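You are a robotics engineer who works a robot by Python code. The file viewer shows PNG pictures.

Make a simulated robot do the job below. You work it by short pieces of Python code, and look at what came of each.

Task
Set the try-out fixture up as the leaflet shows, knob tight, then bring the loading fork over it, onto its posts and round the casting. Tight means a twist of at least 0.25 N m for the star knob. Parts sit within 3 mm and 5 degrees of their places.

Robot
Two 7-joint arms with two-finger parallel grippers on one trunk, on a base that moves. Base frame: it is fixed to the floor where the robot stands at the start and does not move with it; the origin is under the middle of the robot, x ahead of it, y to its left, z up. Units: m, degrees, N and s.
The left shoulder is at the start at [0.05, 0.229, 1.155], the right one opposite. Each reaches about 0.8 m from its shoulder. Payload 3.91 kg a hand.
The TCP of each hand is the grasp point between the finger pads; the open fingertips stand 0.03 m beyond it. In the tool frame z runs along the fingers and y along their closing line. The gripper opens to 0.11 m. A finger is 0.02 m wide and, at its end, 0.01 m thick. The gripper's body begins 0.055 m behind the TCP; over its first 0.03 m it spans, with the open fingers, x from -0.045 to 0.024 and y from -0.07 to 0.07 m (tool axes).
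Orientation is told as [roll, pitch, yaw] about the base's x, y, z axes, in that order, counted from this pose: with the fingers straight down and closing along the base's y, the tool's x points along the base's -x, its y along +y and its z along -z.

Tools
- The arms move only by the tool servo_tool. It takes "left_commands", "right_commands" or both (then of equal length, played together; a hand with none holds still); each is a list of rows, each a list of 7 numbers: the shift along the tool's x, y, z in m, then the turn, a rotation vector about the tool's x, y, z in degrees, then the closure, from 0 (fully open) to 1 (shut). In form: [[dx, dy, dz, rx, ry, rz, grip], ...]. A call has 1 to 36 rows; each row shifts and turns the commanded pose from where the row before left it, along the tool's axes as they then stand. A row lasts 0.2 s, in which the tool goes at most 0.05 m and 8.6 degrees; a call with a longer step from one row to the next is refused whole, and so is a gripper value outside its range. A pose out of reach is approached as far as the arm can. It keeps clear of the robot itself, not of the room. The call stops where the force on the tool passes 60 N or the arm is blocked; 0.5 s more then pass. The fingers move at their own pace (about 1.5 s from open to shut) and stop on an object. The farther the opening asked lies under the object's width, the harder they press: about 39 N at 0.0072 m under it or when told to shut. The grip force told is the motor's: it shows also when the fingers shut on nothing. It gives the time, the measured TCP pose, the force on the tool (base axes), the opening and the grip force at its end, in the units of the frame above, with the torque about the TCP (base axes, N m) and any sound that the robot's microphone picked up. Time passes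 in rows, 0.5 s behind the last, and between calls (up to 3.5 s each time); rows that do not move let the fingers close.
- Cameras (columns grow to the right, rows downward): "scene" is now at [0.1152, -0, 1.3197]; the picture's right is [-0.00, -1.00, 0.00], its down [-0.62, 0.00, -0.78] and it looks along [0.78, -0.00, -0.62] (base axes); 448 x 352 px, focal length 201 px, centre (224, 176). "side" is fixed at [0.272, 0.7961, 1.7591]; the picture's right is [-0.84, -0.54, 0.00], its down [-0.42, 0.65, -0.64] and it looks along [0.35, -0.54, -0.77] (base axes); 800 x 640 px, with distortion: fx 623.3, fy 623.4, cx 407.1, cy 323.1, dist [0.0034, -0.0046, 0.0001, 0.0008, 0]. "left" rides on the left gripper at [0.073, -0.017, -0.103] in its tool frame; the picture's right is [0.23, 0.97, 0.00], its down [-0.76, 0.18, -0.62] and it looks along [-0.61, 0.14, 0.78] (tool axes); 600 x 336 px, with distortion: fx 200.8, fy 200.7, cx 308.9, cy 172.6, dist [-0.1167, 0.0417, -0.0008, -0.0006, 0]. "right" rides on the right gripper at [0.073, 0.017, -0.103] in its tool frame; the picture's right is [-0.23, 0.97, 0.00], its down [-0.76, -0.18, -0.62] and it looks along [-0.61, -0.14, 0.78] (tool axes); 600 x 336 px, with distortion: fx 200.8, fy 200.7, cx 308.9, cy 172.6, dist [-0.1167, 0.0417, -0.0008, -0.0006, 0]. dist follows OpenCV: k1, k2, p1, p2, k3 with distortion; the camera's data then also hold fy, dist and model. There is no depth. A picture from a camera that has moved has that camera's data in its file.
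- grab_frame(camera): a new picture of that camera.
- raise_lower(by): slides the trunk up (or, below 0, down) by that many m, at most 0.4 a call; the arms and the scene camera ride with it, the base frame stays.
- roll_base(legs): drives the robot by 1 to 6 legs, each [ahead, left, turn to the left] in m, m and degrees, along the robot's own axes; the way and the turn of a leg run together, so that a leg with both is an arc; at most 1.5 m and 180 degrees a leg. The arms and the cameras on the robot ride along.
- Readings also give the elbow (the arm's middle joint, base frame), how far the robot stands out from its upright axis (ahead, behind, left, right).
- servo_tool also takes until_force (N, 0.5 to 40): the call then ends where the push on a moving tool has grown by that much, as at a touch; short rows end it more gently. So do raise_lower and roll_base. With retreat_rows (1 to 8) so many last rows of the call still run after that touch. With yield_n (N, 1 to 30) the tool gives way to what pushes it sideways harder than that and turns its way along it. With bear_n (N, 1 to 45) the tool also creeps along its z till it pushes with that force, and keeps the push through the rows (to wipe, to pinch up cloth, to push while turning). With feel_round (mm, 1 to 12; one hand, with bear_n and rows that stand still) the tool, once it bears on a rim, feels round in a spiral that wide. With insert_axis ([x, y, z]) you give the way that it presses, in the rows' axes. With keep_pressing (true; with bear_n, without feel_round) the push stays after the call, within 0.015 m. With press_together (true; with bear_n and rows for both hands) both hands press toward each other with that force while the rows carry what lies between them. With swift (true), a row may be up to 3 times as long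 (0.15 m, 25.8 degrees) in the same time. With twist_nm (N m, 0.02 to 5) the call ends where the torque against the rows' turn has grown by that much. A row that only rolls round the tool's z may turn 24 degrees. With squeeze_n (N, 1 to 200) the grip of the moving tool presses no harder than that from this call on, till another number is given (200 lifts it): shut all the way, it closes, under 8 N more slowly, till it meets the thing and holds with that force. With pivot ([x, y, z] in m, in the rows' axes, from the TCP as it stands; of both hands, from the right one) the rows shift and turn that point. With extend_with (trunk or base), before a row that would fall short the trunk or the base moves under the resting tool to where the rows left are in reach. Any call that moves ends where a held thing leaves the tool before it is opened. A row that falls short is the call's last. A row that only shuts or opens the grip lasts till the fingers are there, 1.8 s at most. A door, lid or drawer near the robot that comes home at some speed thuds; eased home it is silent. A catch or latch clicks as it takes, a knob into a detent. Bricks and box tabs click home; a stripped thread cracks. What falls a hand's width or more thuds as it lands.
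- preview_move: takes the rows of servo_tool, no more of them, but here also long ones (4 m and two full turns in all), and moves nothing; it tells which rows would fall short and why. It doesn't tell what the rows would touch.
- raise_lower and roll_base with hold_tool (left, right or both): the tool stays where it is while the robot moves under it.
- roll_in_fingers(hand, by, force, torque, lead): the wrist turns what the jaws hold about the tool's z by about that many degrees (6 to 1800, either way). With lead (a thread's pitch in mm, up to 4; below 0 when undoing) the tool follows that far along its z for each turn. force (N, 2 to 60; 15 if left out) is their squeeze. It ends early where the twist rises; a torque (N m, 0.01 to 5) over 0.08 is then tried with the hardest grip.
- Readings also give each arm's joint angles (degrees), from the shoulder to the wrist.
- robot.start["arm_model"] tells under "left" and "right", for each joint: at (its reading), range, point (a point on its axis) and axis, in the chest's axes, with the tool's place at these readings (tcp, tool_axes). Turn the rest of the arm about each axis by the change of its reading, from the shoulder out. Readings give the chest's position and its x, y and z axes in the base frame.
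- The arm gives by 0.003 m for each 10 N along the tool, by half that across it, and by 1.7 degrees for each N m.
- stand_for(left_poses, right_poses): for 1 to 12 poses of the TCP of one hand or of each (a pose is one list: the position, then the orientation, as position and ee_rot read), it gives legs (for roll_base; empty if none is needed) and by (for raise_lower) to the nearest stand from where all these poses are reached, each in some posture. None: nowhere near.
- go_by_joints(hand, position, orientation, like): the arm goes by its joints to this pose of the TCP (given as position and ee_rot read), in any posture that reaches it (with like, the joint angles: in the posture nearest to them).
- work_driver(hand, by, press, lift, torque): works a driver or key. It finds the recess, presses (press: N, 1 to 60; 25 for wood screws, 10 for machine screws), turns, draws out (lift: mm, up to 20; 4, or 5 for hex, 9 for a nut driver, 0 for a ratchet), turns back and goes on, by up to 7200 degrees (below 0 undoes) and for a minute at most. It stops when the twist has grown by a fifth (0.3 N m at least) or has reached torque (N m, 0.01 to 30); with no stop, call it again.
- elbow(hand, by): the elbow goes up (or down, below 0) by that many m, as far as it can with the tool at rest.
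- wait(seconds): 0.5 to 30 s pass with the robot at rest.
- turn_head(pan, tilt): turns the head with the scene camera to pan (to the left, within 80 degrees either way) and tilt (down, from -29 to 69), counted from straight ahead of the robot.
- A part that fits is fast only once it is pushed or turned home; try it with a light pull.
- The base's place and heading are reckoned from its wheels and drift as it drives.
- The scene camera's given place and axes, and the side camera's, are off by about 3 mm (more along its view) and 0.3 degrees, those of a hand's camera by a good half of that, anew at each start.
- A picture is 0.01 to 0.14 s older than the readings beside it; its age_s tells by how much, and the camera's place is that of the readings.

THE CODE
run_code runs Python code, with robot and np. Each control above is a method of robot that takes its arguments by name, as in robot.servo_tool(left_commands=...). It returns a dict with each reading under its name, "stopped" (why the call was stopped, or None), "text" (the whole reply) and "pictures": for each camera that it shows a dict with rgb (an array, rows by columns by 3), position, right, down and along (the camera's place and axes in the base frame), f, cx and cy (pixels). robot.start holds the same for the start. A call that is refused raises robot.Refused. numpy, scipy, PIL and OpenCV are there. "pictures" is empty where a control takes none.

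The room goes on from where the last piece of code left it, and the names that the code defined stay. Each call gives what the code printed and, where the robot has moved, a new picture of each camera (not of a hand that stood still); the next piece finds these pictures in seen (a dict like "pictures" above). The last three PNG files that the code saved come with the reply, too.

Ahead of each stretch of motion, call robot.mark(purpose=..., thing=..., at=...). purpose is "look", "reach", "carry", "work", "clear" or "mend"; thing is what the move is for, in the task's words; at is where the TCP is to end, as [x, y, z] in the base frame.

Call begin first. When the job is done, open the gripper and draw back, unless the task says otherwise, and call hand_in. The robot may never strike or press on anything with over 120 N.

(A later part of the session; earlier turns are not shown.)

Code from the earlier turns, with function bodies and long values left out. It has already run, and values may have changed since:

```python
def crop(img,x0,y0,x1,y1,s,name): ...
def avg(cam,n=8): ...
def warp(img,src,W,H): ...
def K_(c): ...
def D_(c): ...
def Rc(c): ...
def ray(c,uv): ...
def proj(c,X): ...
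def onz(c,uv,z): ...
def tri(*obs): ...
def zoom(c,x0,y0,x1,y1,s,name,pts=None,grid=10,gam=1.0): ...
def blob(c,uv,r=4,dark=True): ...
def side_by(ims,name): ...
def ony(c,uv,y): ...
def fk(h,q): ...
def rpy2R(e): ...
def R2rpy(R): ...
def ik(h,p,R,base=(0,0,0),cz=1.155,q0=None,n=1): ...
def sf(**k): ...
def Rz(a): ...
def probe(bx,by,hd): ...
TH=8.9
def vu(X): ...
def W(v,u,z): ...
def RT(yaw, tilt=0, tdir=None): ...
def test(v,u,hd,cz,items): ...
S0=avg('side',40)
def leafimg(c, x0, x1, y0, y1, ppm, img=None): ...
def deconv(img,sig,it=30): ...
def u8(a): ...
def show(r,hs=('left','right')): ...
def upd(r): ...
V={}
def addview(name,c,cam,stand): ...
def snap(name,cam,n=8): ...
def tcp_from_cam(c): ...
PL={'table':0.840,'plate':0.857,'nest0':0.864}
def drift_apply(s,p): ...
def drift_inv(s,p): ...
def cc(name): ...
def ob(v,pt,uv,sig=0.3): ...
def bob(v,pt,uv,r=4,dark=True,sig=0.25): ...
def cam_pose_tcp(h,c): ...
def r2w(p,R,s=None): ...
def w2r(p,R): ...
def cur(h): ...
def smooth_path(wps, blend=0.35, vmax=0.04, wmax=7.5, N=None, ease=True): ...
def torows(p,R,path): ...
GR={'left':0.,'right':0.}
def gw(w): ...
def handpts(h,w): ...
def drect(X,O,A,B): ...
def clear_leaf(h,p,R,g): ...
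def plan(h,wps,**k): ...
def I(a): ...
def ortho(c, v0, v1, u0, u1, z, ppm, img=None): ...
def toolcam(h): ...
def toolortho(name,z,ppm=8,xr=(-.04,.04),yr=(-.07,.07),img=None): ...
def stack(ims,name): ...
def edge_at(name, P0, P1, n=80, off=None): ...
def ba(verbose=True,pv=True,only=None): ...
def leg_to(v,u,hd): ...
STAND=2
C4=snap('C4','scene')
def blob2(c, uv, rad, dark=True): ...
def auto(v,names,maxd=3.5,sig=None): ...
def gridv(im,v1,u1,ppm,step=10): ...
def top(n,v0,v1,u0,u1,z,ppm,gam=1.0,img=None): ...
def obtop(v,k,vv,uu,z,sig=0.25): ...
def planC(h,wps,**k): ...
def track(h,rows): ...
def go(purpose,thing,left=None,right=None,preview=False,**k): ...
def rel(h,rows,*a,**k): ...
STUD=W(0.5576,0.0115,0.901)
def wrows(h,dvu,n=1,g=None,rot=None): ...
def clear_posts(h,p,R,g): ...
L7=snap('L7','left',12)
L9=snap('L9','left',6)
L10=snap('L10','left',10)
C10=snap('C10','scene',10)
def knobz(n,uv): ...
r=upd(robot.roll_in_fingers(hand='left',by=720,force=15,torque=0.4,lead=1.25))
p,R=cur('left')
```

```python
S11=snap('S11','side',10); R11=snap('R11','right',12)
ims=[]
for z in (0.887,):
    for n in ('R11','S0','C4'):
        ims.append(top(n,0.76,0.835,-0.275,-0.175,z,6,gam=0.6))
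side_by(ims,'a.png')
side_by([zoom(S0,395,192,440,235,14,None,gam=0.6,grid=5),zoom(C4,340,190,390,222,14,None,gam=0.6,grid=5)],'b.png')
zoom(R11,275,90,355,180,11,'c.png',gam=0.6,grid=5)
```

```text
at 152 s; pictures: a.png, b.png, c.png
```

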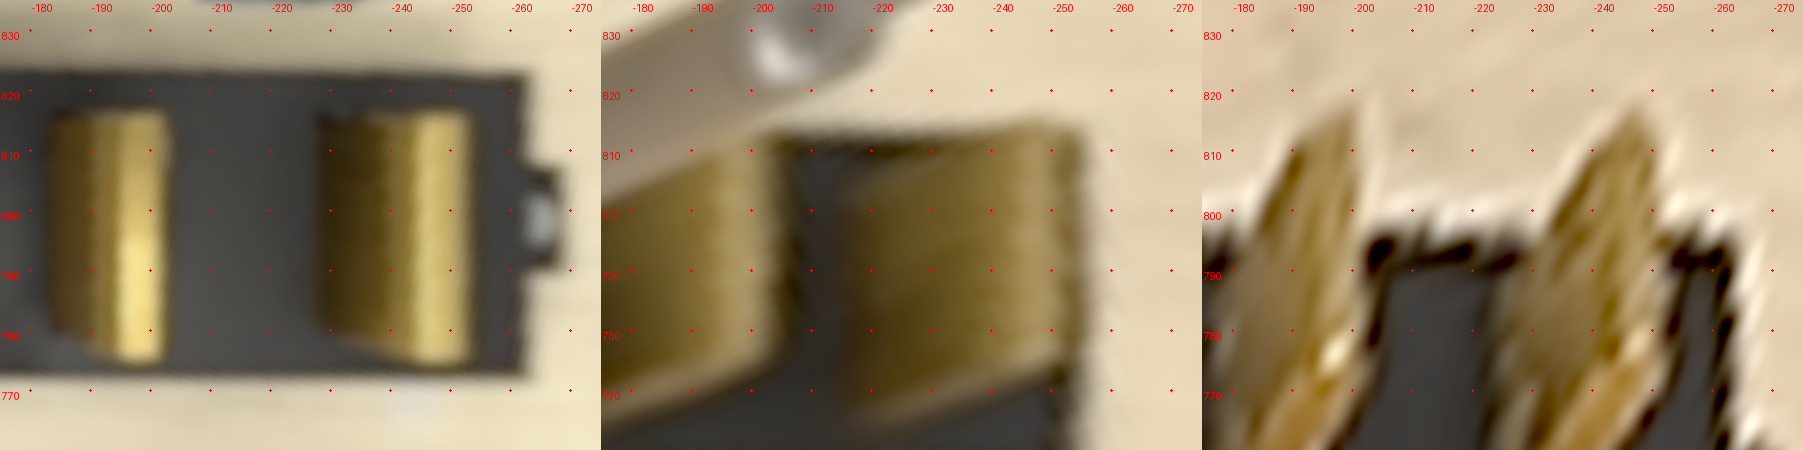

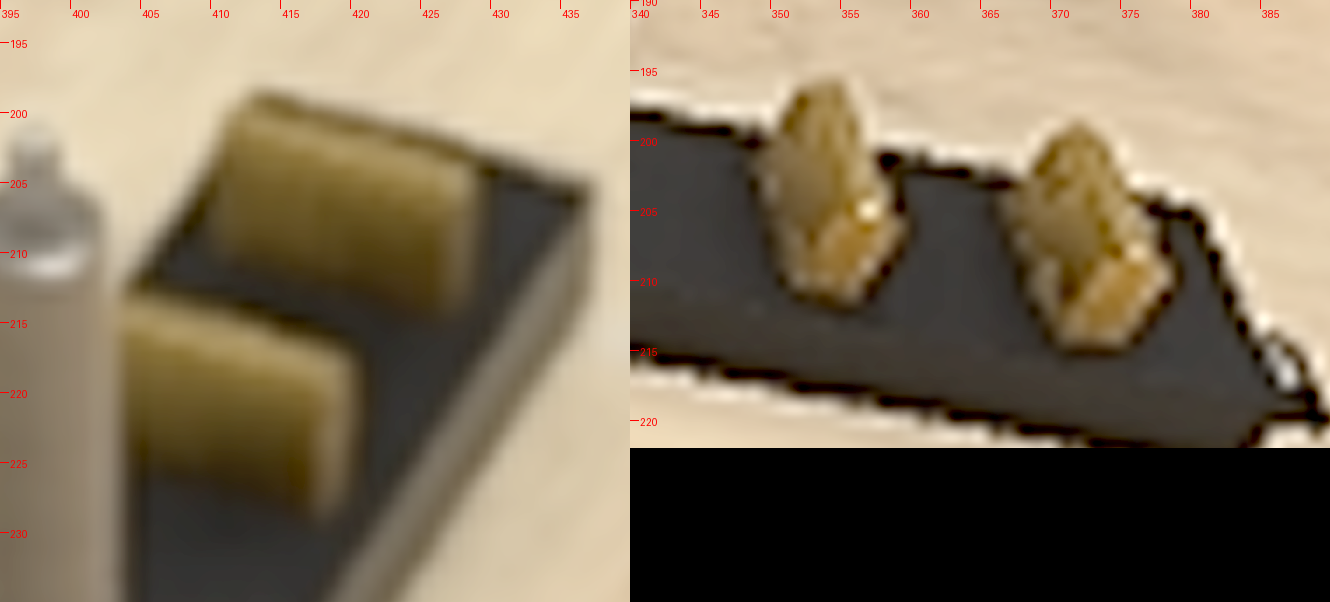

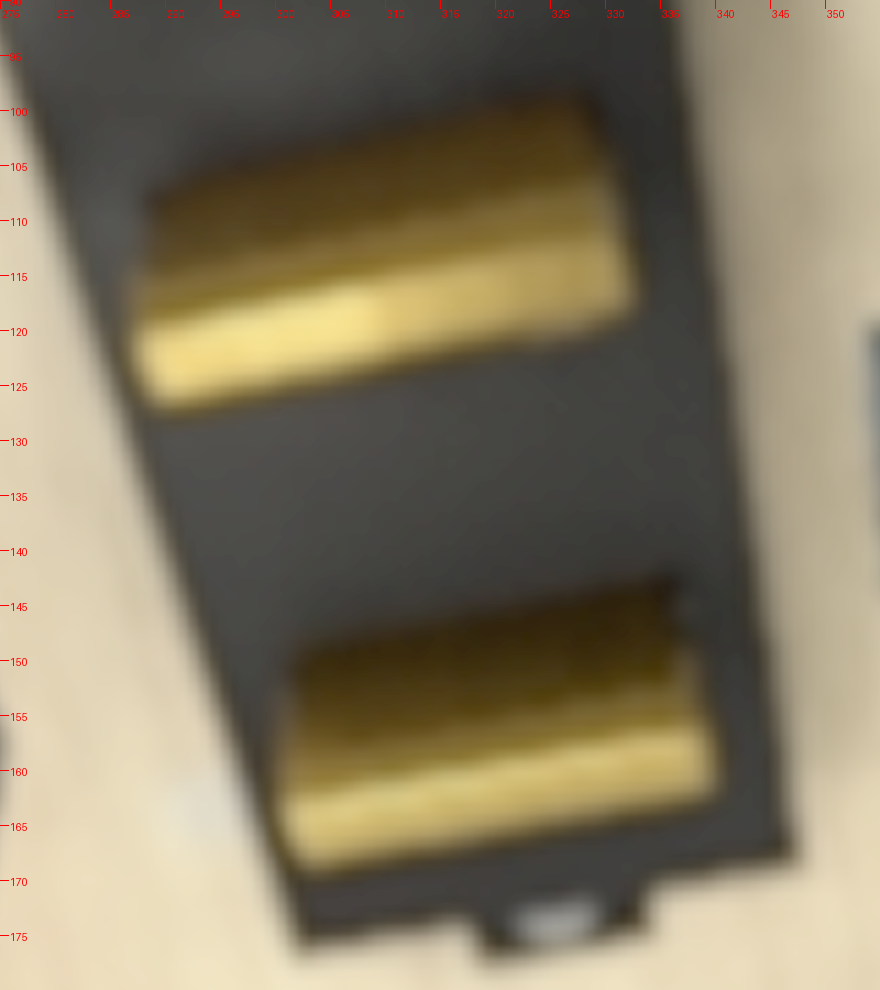

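```python
p,R=cur('left')
PA=plan('left',[(p+[0,0,0.075],R,GR['left'] if GR['left']<0.9 else 0,0.7),(W(0.46,0.46,1.04),RT(115),0)]) if False else None
GR['left']=gw(0.056)
PA=plan('left',[(p+[0,0,0.08],R,GR['left'],0.65),(W(0.45,0.46,1.04),RT(120),GR['left'])])
pad1=W(0.7955,-0.1985,0.887); tp=pad1+W(0,-0.004,0.016)
gp=gw(0.056)
PB=plan('right',[(tp+[0,0,0.03],RT(-90),gp),(tp,RT(-90),gp)],vmax=0.012)
print([clear_posts('right',*x) for x in PB[0]],len(PA[1]),len(PB[1]))
r=go('reach','pad',left=PA,right=PB,main='right')
R12=snap('R12','right',10); p,R=cur('right'); z12=p[2]-0.887
side_by([toolortho('R12',z12,10,(-.035,.035),(-.045,.045)),top('R12',0.76,0.835,-0.275,-0.175,0.887,8,gam=0.6)],'a.png')
```

```text
[np.float64(0.045), np.float64(0.041), np.float64(0.037), np.float64(0.034), np.float64(0.03), np.float64(0.024), np.float64(0.021)] 16 7
left true vu [0.4504 0.4597 1.0407] err mm [ 0.4 -0.3  0.7] deg [-0.19 -0.1   0.04]
right true vu [ 0.7958 -0.2031  0.9016] err mm [ 0.3 -0.6 -1.4] deg [ 0.31  0.03 -0.27]
stopped: None t 156.0
left p [0.379  0.5234 1.0407] vu [0.4554 0.4585 1.0407] rpy [0.1, 0.2, 128.3] F [-0.9, -0.2, 0.3] T [-0.02, -0.01, -0.01] w 0.0559 g 0.0 
   q [98.1, 73.7, -84.0, 116.6, -81.6, 101.1, -31.6] elbow [0.0967, 0.6074, 1.167]
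right p [ 0.8168 -0.0834  0.9024] vu [ 0.7941 -0.2088  0.9024] rpy [-0.1, 0.3, -82.0] F [0.1, -1.0, 0.1] T [-0.02, -0.04, 0.01] w 0.0563 g 0.0 
   q [84.9, 54.1, -93.2, 70.9, -90.3, 82.0, -57.3] elbow [0.5792, -0.2613, 1.131]
{"left joints allow a turn about the tool's z of": [140.0, -200.0], "right joints allow a turn about the tool's z of": [230.0, -110.0], 'robot x, y, heading': [0.1669, 0.0676, 23.8], 'chest position': [0.1632, 0.0659, 1.1523]}
at 156 s; pictures: scene, right, left, side, a.png
```

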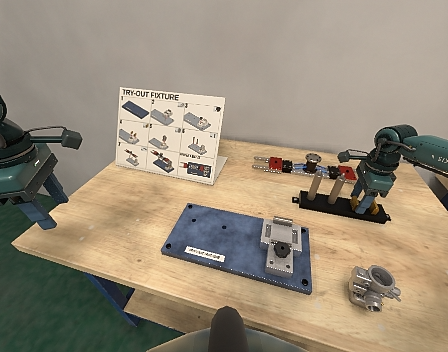

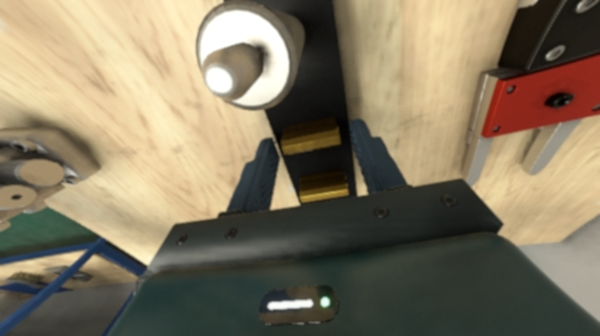

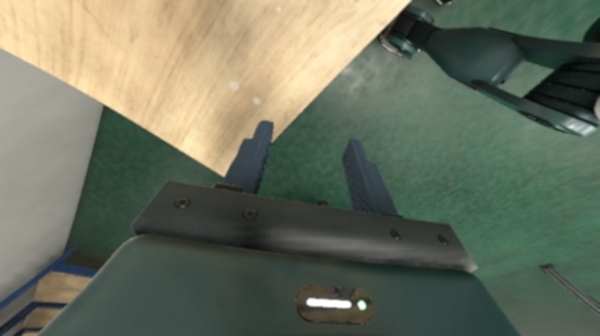

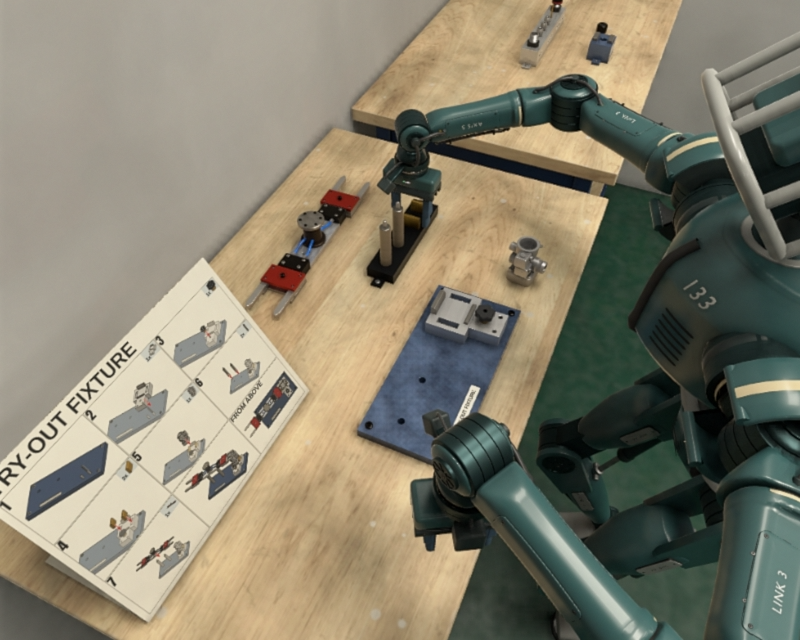

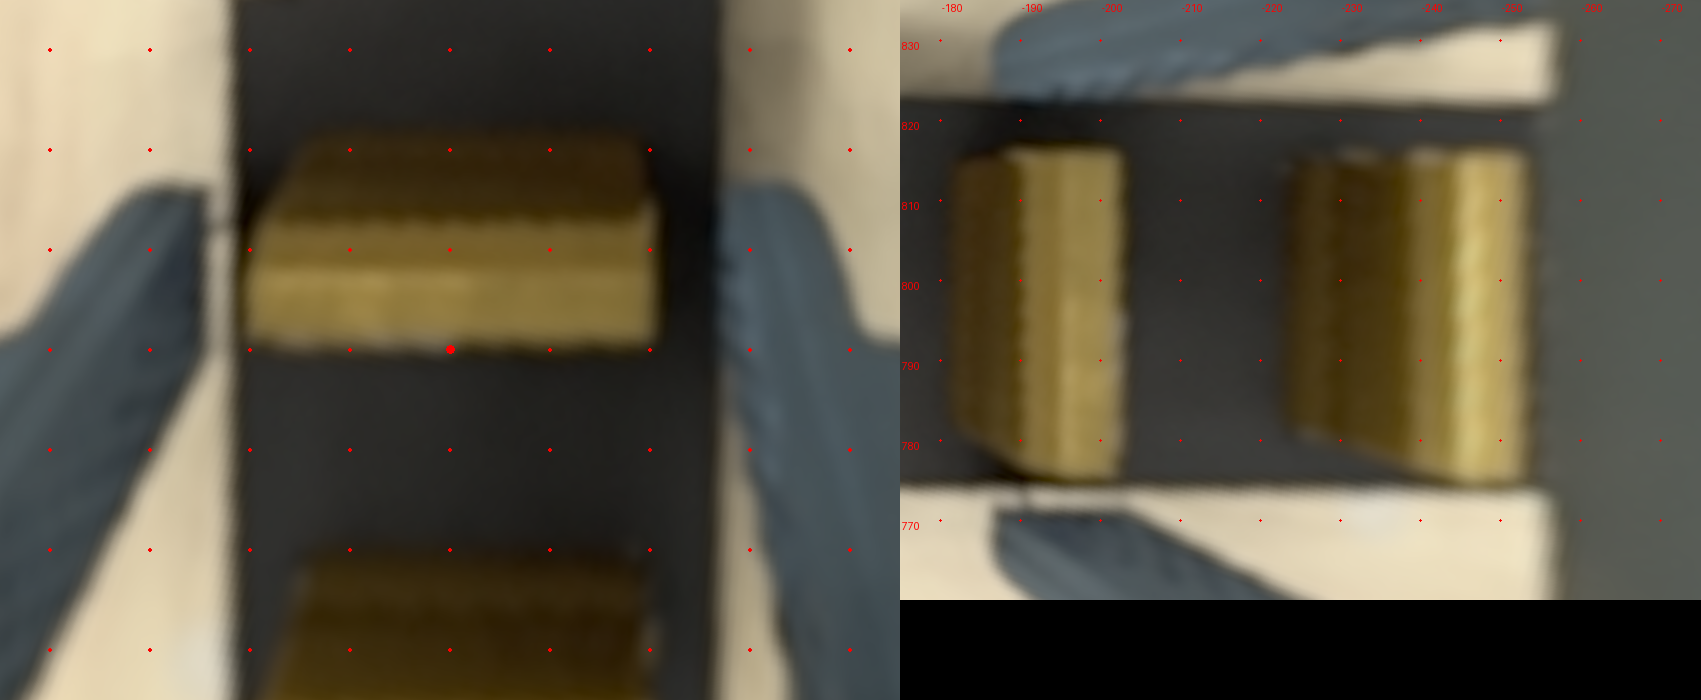

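```python
r=rel('right',[[0,0,0,0,0,0,1]])
assert 0.036<r['right_gripper_width']<0.043
p,R=cur('right'); PG=(p.copy(),R.copy()); z12=p[2]-0.887
R13=snap('R13','right',8)
SLR=W(0.6167,0.0125-0.033,0.888); SLL=W(0.6167,0.0125+0.033,0.888)
hp=SLR+W(0,-0.0043,0); hp[2]=0.888+0.022+(p[2]-0.845)
PC=plan('right',[(p+[0,0,0.07],R,1,0.45),(W(0.69,-0.16,0.985),RT(-90),1,0.8),(hp+W(0,-0.02,0.012),RT(-90),1,0.8),(hp,RT(-90),1)],vmax=0.03)
print([clear_posts('right',*x) for x in PC[0]]); print([vu(x[0]).round(3).tolist() for x in PC[0]])
r=go('carry','pad',right=PC)
R14=snap('R14','right',12); S14=snap('S14','side',8); C14=snap('C14','scene',8)
side_by([toolortho(n,z12,10,(-.02,.045),(-.035,.035)) for n in('R13','R14')],'a.png')
top('R14',0.53,0.67,-0.06,0.07,PL['nest'],7).save('b.png')
```

```text
right true vu [ 0.7951 -0.2022  0.902 ] rpy rel [  0.1   -0.09 -90.26]
stopped: None t 157.0
right p [ 0.8166 -0.083   0.9024] vu [ 0.7939 -0.2083  0.9024] rpy [0.0, -0.2, -82.0] F [0.1, 0.4, -0.1] T [0.03, 0.03, 0.02] w 0.0394 g 38.7 
   q [84.9, 54.0, -93.3, 71.2, -90.6, 82.1, -57.0] elbow [0.5791, -0.2627, 1.1344]
{"right joints allow a turn about the tool's z of": [230.0, -110.0], 'robot x, y, heading': [0.1669, 0.0676, 23.8], 'chest position': [0.1632, 0.0659, 1.1523]}
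[np.float64(0.03), np.float64(0.036), np.float64(0.046), np.float64(0.04), np.float64(0.039), np.float64(0.049), np.float64(0.064), np.float64(0.071), np.float64(0.081), np.float64(0.092), np.float64(0.103), np.float64(0.112), np.float64(0.112), np.float64(0.11)]
[[0.795, -0.202, 0.912], [0.795, -0.202, 0.932], [0.792, -0.201, 0.958], [0.777, -0.195, 0.973], [0.753, -0.184, 0.977], [0.728, -0.171, 0.979], [0.706, -0.155, 0.981], [0.685, -0.137, 0.982], [0.666, -0.117, 0.982], [0.649, -0.095, 0.982], [0.633, -0.071, 0.98], [0.62, -0.047, 0.977], [0.617, -0.032, 0.971], [0.617, -0.025, 0.967]]
right true vu [ 0.6163 -0.025   0.967 ] err mm [-0.4 -0.2 -0. ] deg [-0.09 -0.1   0.07]
stopped: None t 160.2
right p [0.6134 0.0668 0.9679] vu [ 0.6163 -0.0289  0.9679] rpy [0.0, -0.1, -81.6] F [0.3, 0.6, -1.1] T [-0.01, 0.0, 0.0] w 0.0394 g 38.9 
   q [92.9, 48.0, -92.4, 114.3, -88.4, 89.1, -8.4] elbow [0.5915, -0.2343, 1.1628]
{"right joints allow a turn about the tool's z of": [180.0, -160.0], 'robot x, y, heading': [0.1669, 0.0676, 23.8], 'chest position': [0.1642, 0.066, 1.1517]}
at 160 s; pictures: scene, right, side, a.png, b.png
```

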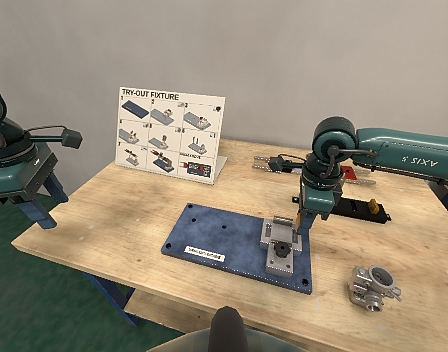

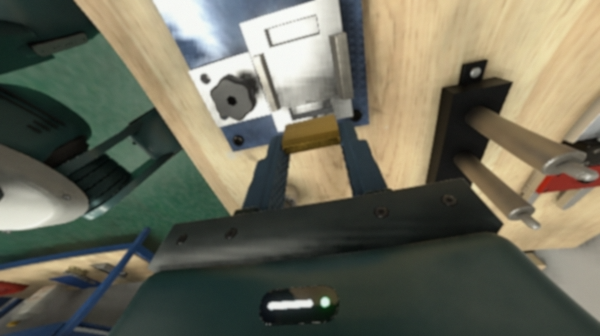

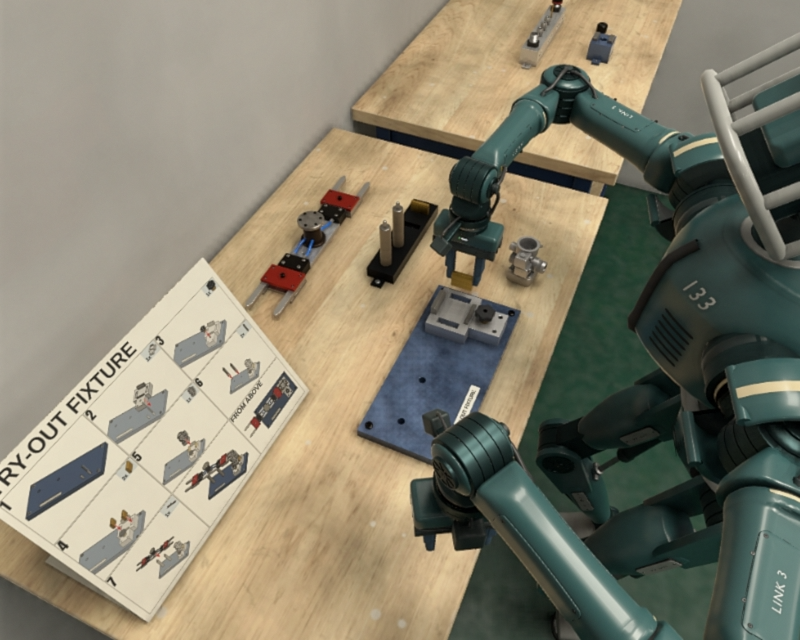

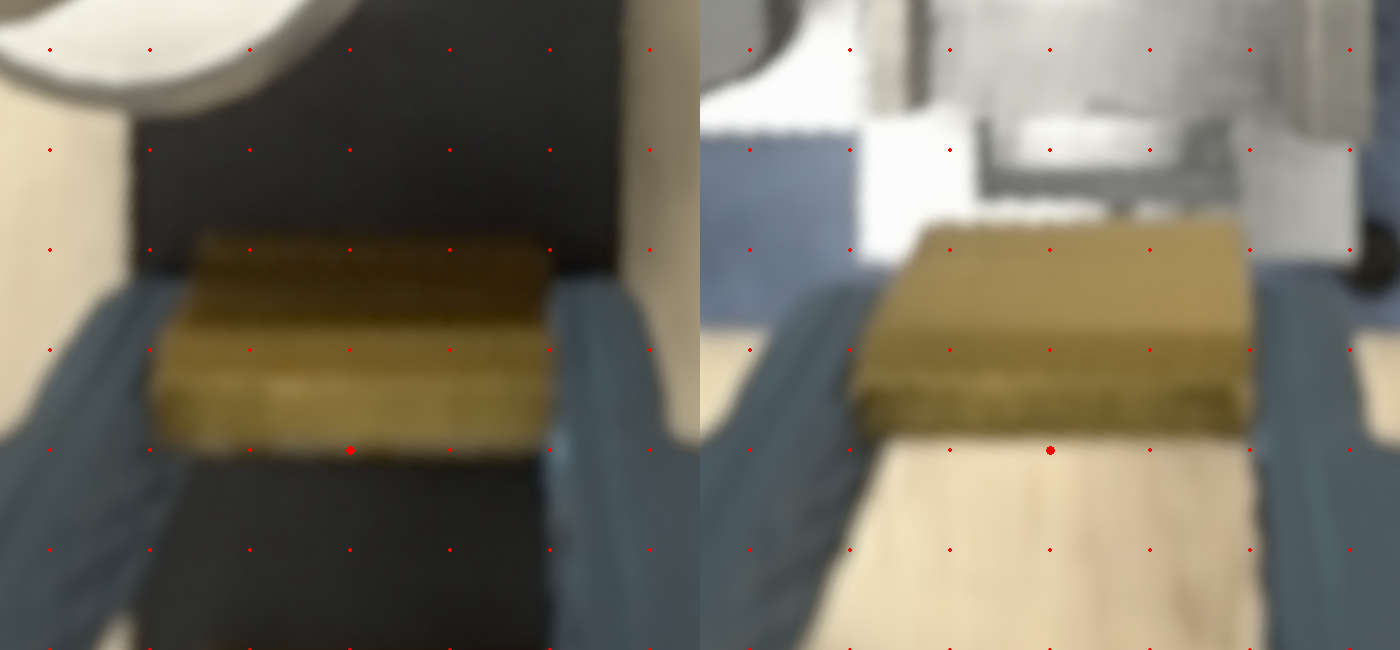

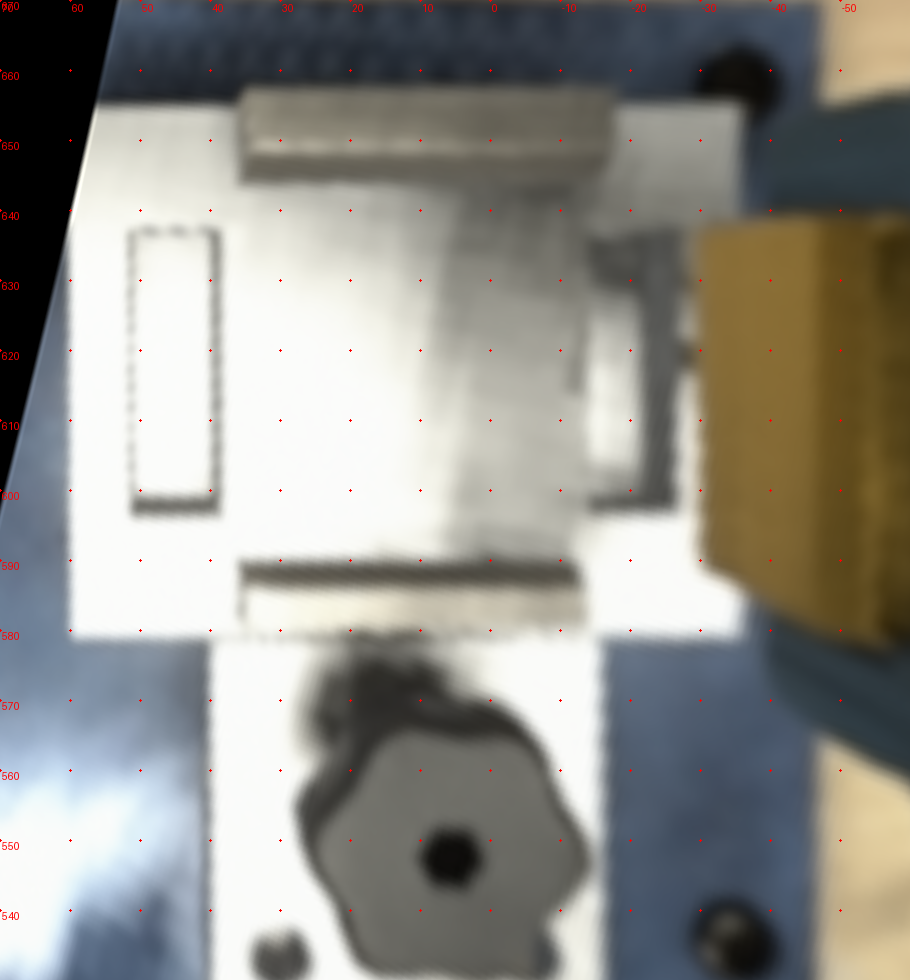

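```python
p,R=cur('right')
def boxpts(p,R,xs,ys,zs): return np.array([p+R@[x,y,z] for x in xs for y in ys for z in zs])
B=boxpts(p,R,(0.0039-0.006,0.0039+0.006),(-.02,.02),(z12,z12+0.034))
side_by([zoom(S14,440,255,490,310,14,None,pts=proj(cc('S14'),B),gam=0.7),zoom(C14,285,205,325,245,18,None,pts=proj(cc('C14'),B),gam=0.7)],'a.png')
```

```text
at 160 s; pictures: a.png
```

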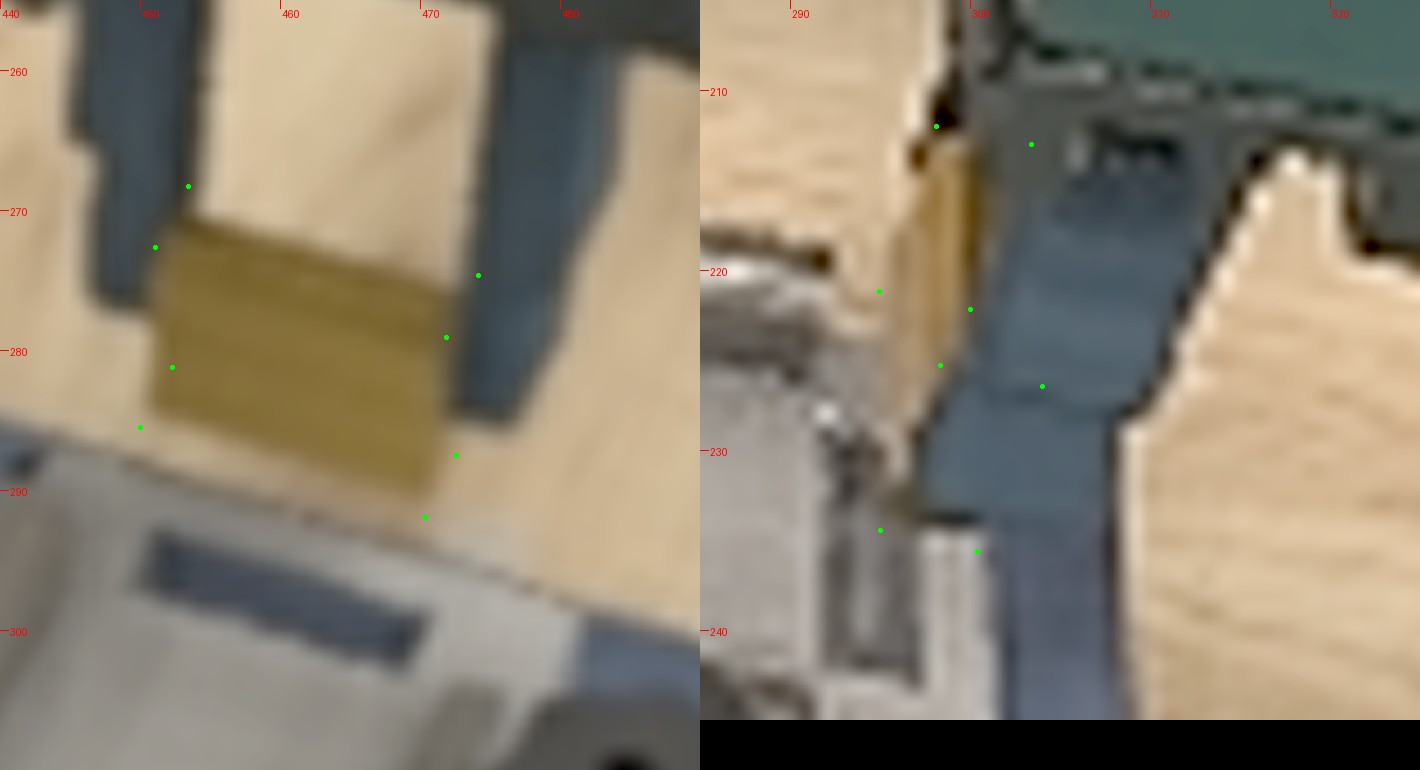

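```python
tg=np.array([0.61705-0.0001,-0.0208-0.0039]); q=vu(cur('right')[0]); e=tg-q[:2]
r=rel('right',wrows('right',[e[0],e[1],-0.010],1)+wrows('right',[0,0,-0.010],1)+wrows('right',[0,0,-0.004],1),'carry','pad',quiet=True)
R15=snap('R15','right',8); q=vu(cur('right')[0]); e=tg-q[:2]; print(e*1000)
top('R15',0.57,0.665,-0.05,0.07,PL['nest'],9).save('b.png')
```

```text
right true vu [ 0.6164 -0.0266  0.9445] rpy rel [  0.1   -0.19 -89.97]
[0.5149 1.9216]
at 161 s; pictures: scene, right, side, b.png
```

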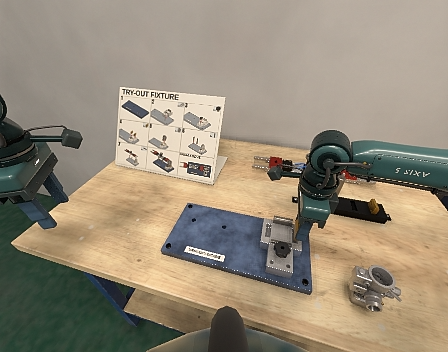

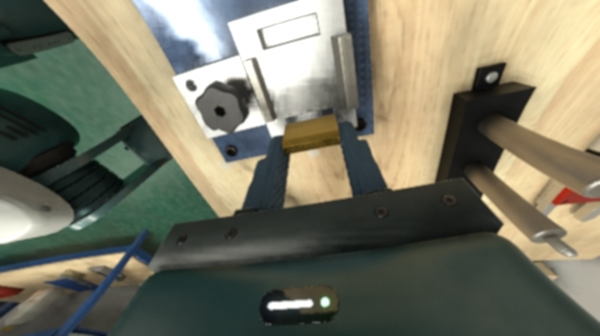

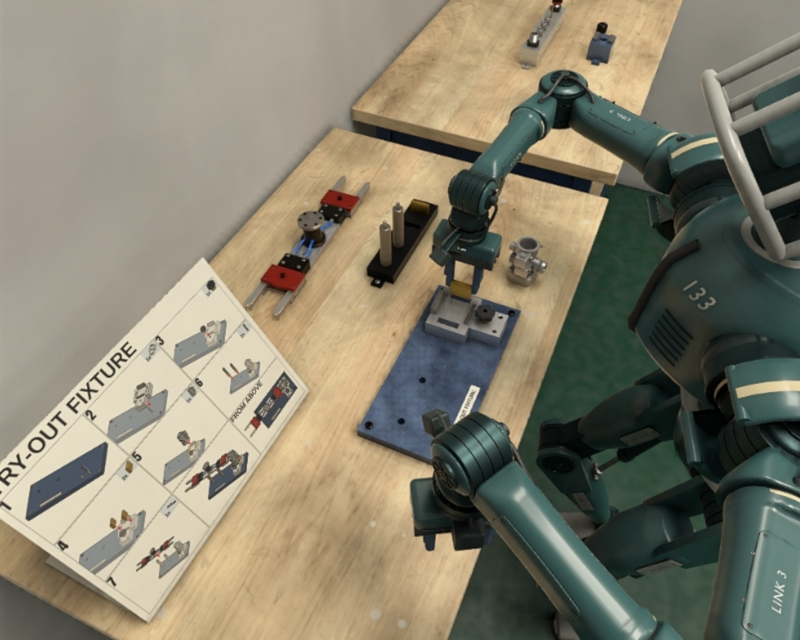

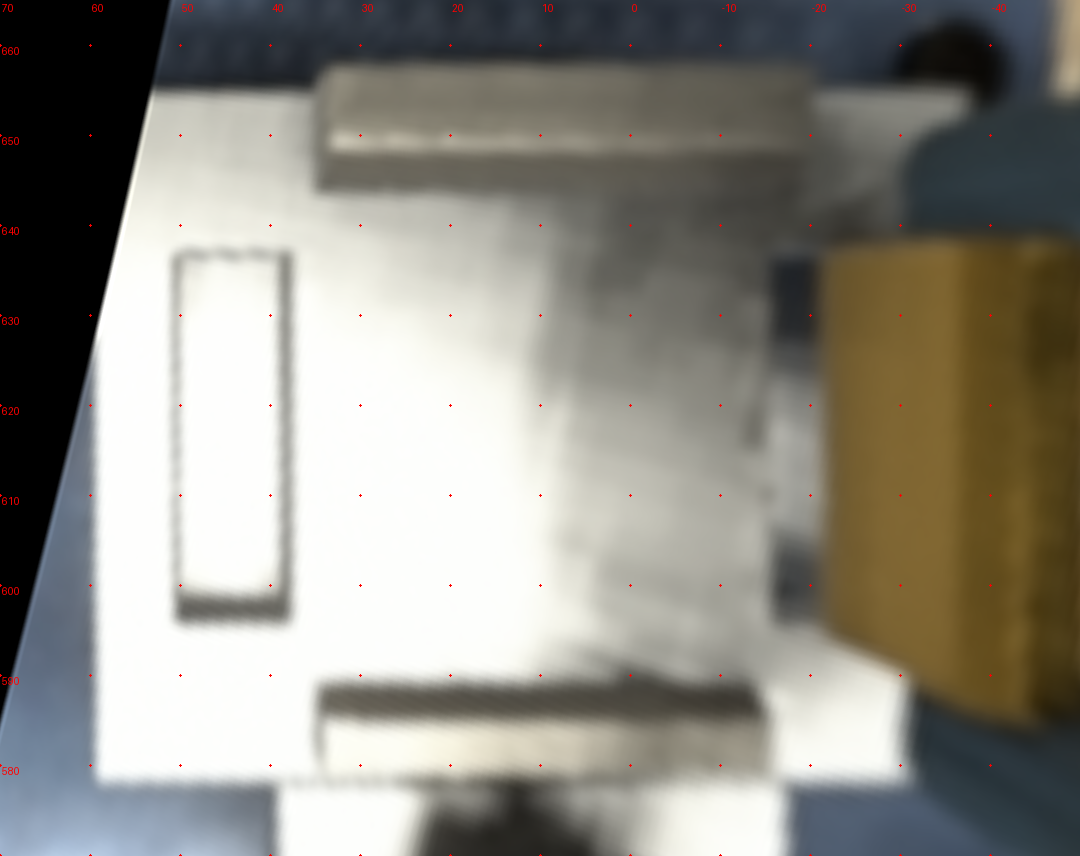

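```python
rows=wrows('right',[0,0.0009,-0.002],1)+wrows('right',[0,0,-0.027],9)
r=rel('right',rows,'carry','pad',until_force=5)
R16=snap('R16','right',6)
top('R16',0.57,0.665,-0.05,0.07,PL['nest'],9).save('b.png')
```

```text
right true vu [ 0.6168 -0.0239  0.9328] rpy rel [  0.04  -0.09 -89.94]
stopped: stopped in row 6 (right hand): the force on the tool changed by as much as was asked; the commanded pose now lies on the row's line, as far along as the tool got t 162.9
right p [0.6134 0.0675 0.9333] vu [ 0.6165 -0.0282  0.9333] rpy [0.0, -0.1, -81.6] F [-0.8, -1.2, -1.1] T [-0.02, -0.01, 0.02] w 0.0394 g 39.2 
   q [89.1, 47.8, -94.2, 113.8, -92.5, 85.9, -8.5] elbow [0.5933, -0.2319, 1.1478]
{"right joints allow a turn about the tool's z of": [180.0, -160.0], 'robot x, y, heading': [0.167, 0.0676, 23.8], 'chest position': [0.1641, 0.066, 1.1516], 'stopped in row 6 (right hand)': "the force on the tool changed by as much as was asked; the commanded pose now lies on the row's line, as far along as the tool got"}
at 163 s; pictures: scene, right, side, b.png
```

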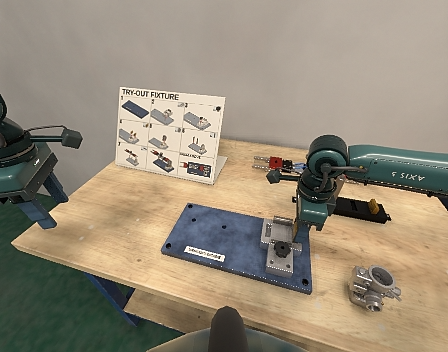

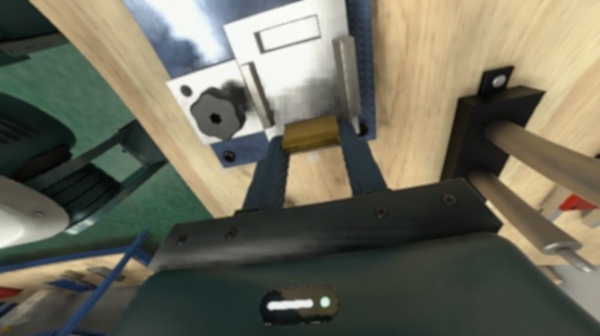

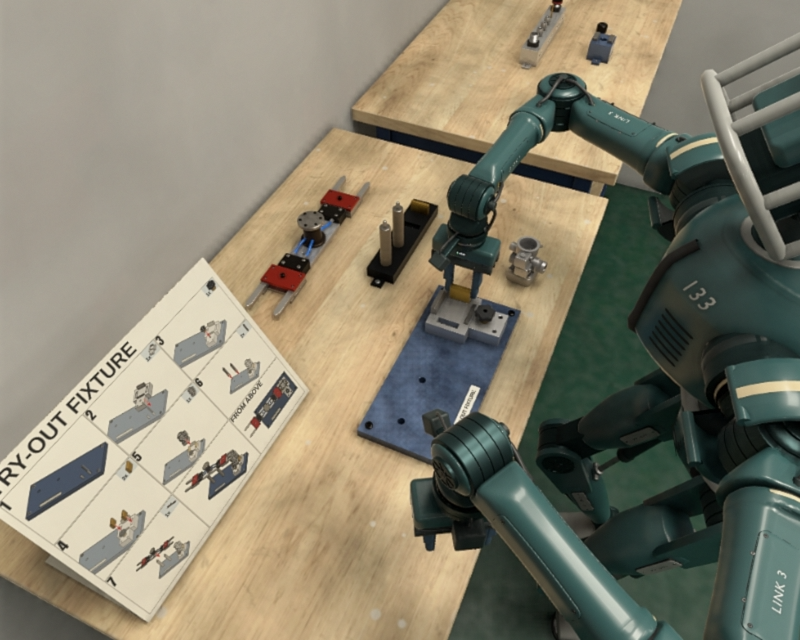

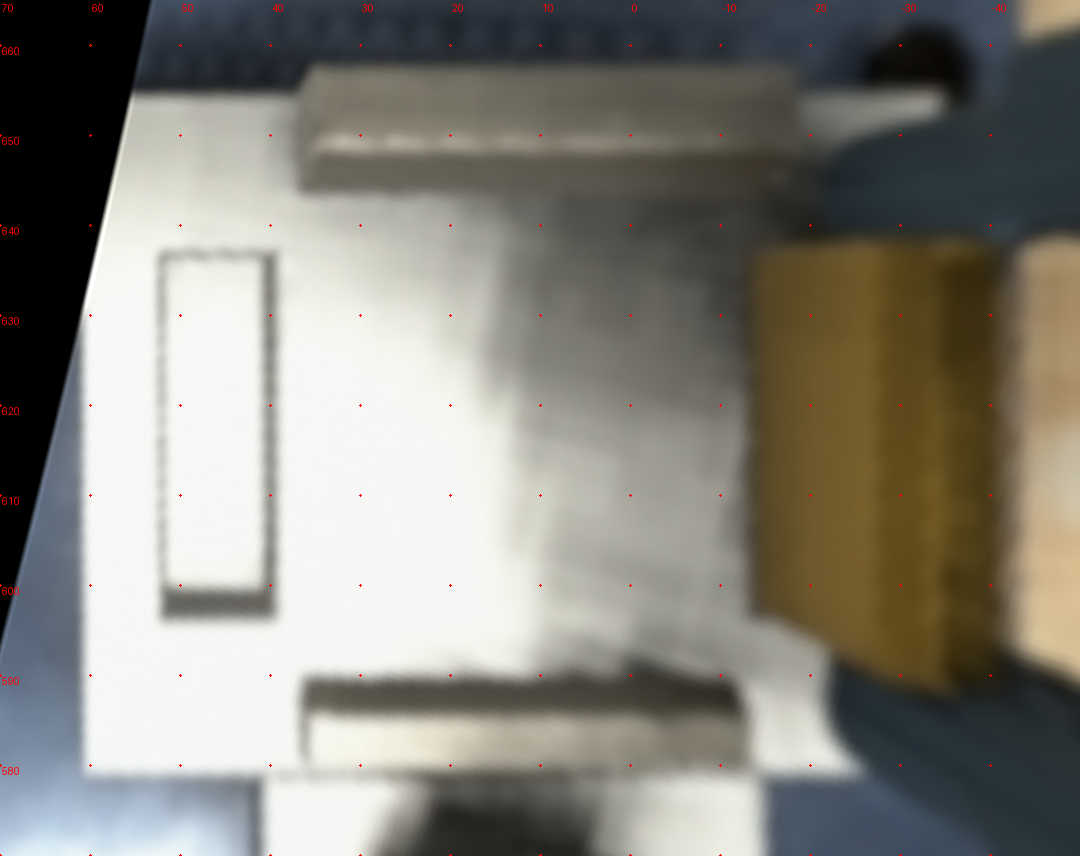

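```python
r=rel('right',[[0,0,0,0,0,0,1]]*7,'work','pad',at=cur('right')[0]-[0,0,0.009],bear_n=10)
print(r.get('right_mean force'))
R17=snap('R17','right',6)
side_by([toolortho('R17',z12,10,(-.02,.045),(-.035,.035)),top('R17',0.58,0.665,-0.05,0.06,PL['nest'],8)],'b.png')
```

```text
right true vu [ 0.6173 -0.0245  0.9201] rpy rel [  0.05   0.03 -89.96]
stopped: None t 164.5
right p [0.6139 0.0676 0.9206] vu [ 0.617  -0.0282  0.9206] rpy [0.1, 0.0, -81.6] F [-0.2, -2.0, 9.8] T [-0.01, 0.11, -0.01] w 0.0394 g 38.3 
   q [87.5, 47.8, -94.9, 113.5, -94.3, 84.5, -8.6] elbow [0.5937, -0.2304, 1.141]
{"right joints allow a turn about the tool's z of": [180.0, -160.0], 'robot x, y, heading': [0.1669, 0.0676, 23.8], 'chest position': [0.1626, 0.0652, 1.1512]}
[-0.55, -0.84, 2.99]
at 165 s; pictures: scene, right, side, b.png
```

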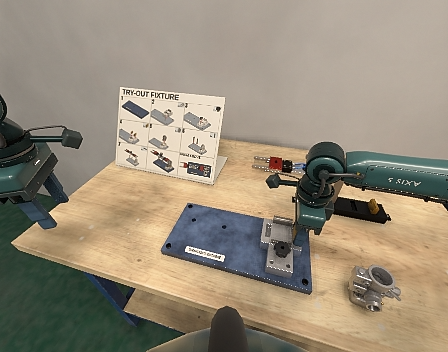

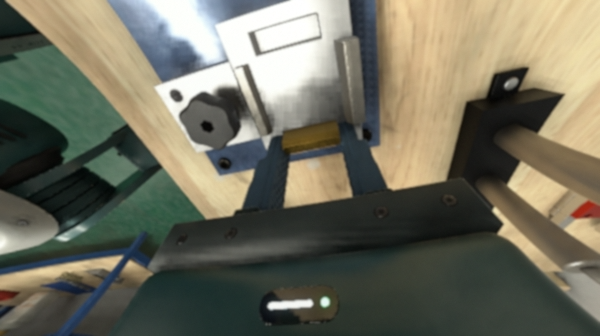

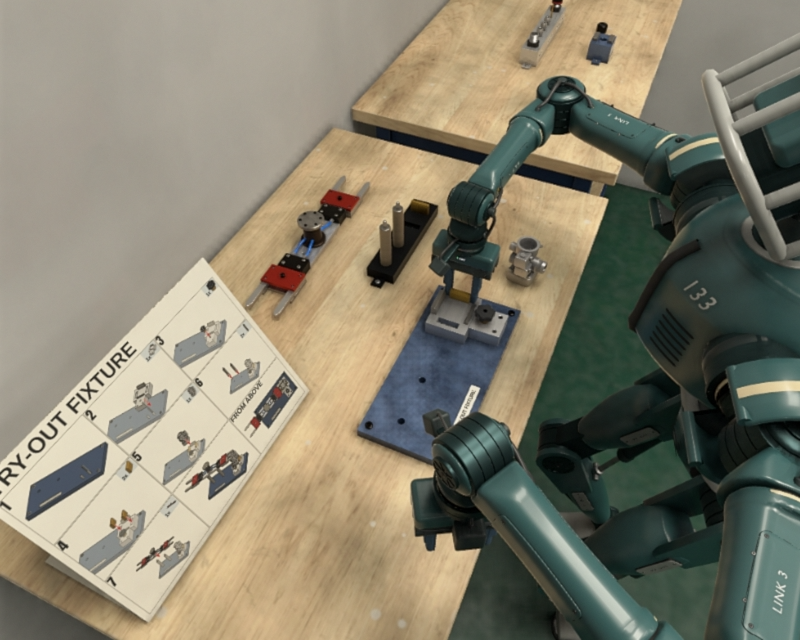

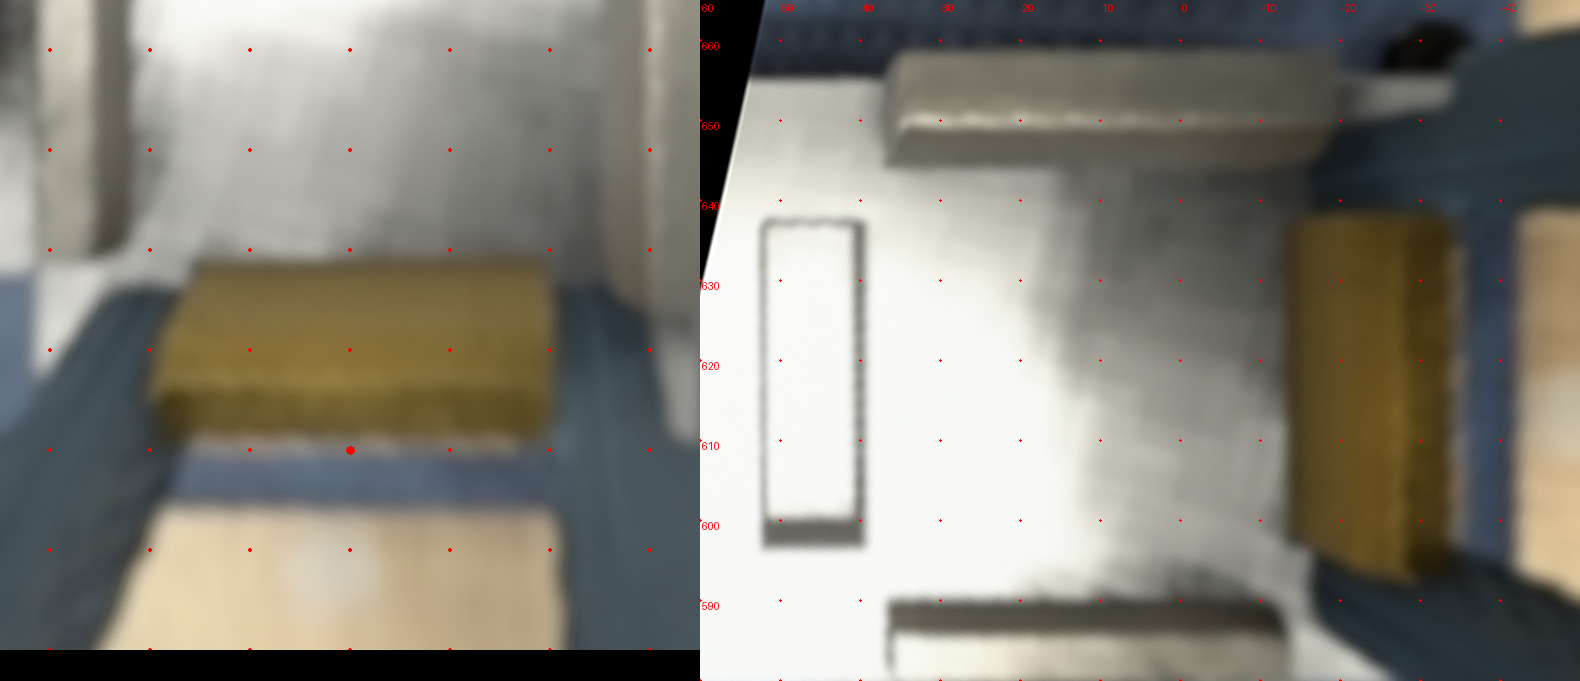

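```python
r=rel('right',[[0,0,-0.001,0,0,0,gw(0.054)],[0,0,0,0,0,0,gw(0.054)]],'clear','pad',quiet=True)
R18=snap('R18','right',6); p,R=cur('right')
pad2=W(0.7958,-0.2485,0.887); tp=pad2+W(0,0.0042,0.018)
PD=plan('right',[(p+[0,0,0.05],R,gp,0.6),(W(0.70,-0.17,0.985),RT(-90),gp,0.8),(tp+[0,0,0.06],RT(-90),gp,0.7),(tp,RT(-90),gp)],vmax=0.035)
print([float(clear_posts('right',*x)) for x in PD[0]]); print([vu(x[0]).round(3).tolist() for x in PD[0]])
side_by([top(n,0.58,0.665,-0.05,0.02,PL['nest'],9) for n in('R17','R18')],'b.png')
```

```text
right true vu [ 0.6177 -0.0246  0.9175] rpy rel [  0.     0.06 -89.97]
[0.098, 0.102, 0.101, 0.091, 0.08, 0.065, 0.046, 0.037, 0.046, 0.067, 0.075, 0.051, 0.032, 0.022]
[[0.618, -0.025, 0.929], [0.619, -0.026, 0.951], [0.627, -0.042, 0.969], [0.643, -0.07, 0.973], [0.66, -0.099, 0.976], [0.678, -0.126, 0.978], [0.698, -0.152, 0.979], [0.719, -0.177, 0.978], [0.742, -0.2, 0.975], [0.767, -0.222, 0.971], [0.786, -0.237, 0.958], [0.795, -0.244, 0.934], [0.796, -0.244, 0.915], [0.796, -0.244, 0.905]]
at 165 s; pictures: scene, right, side, b.png
```

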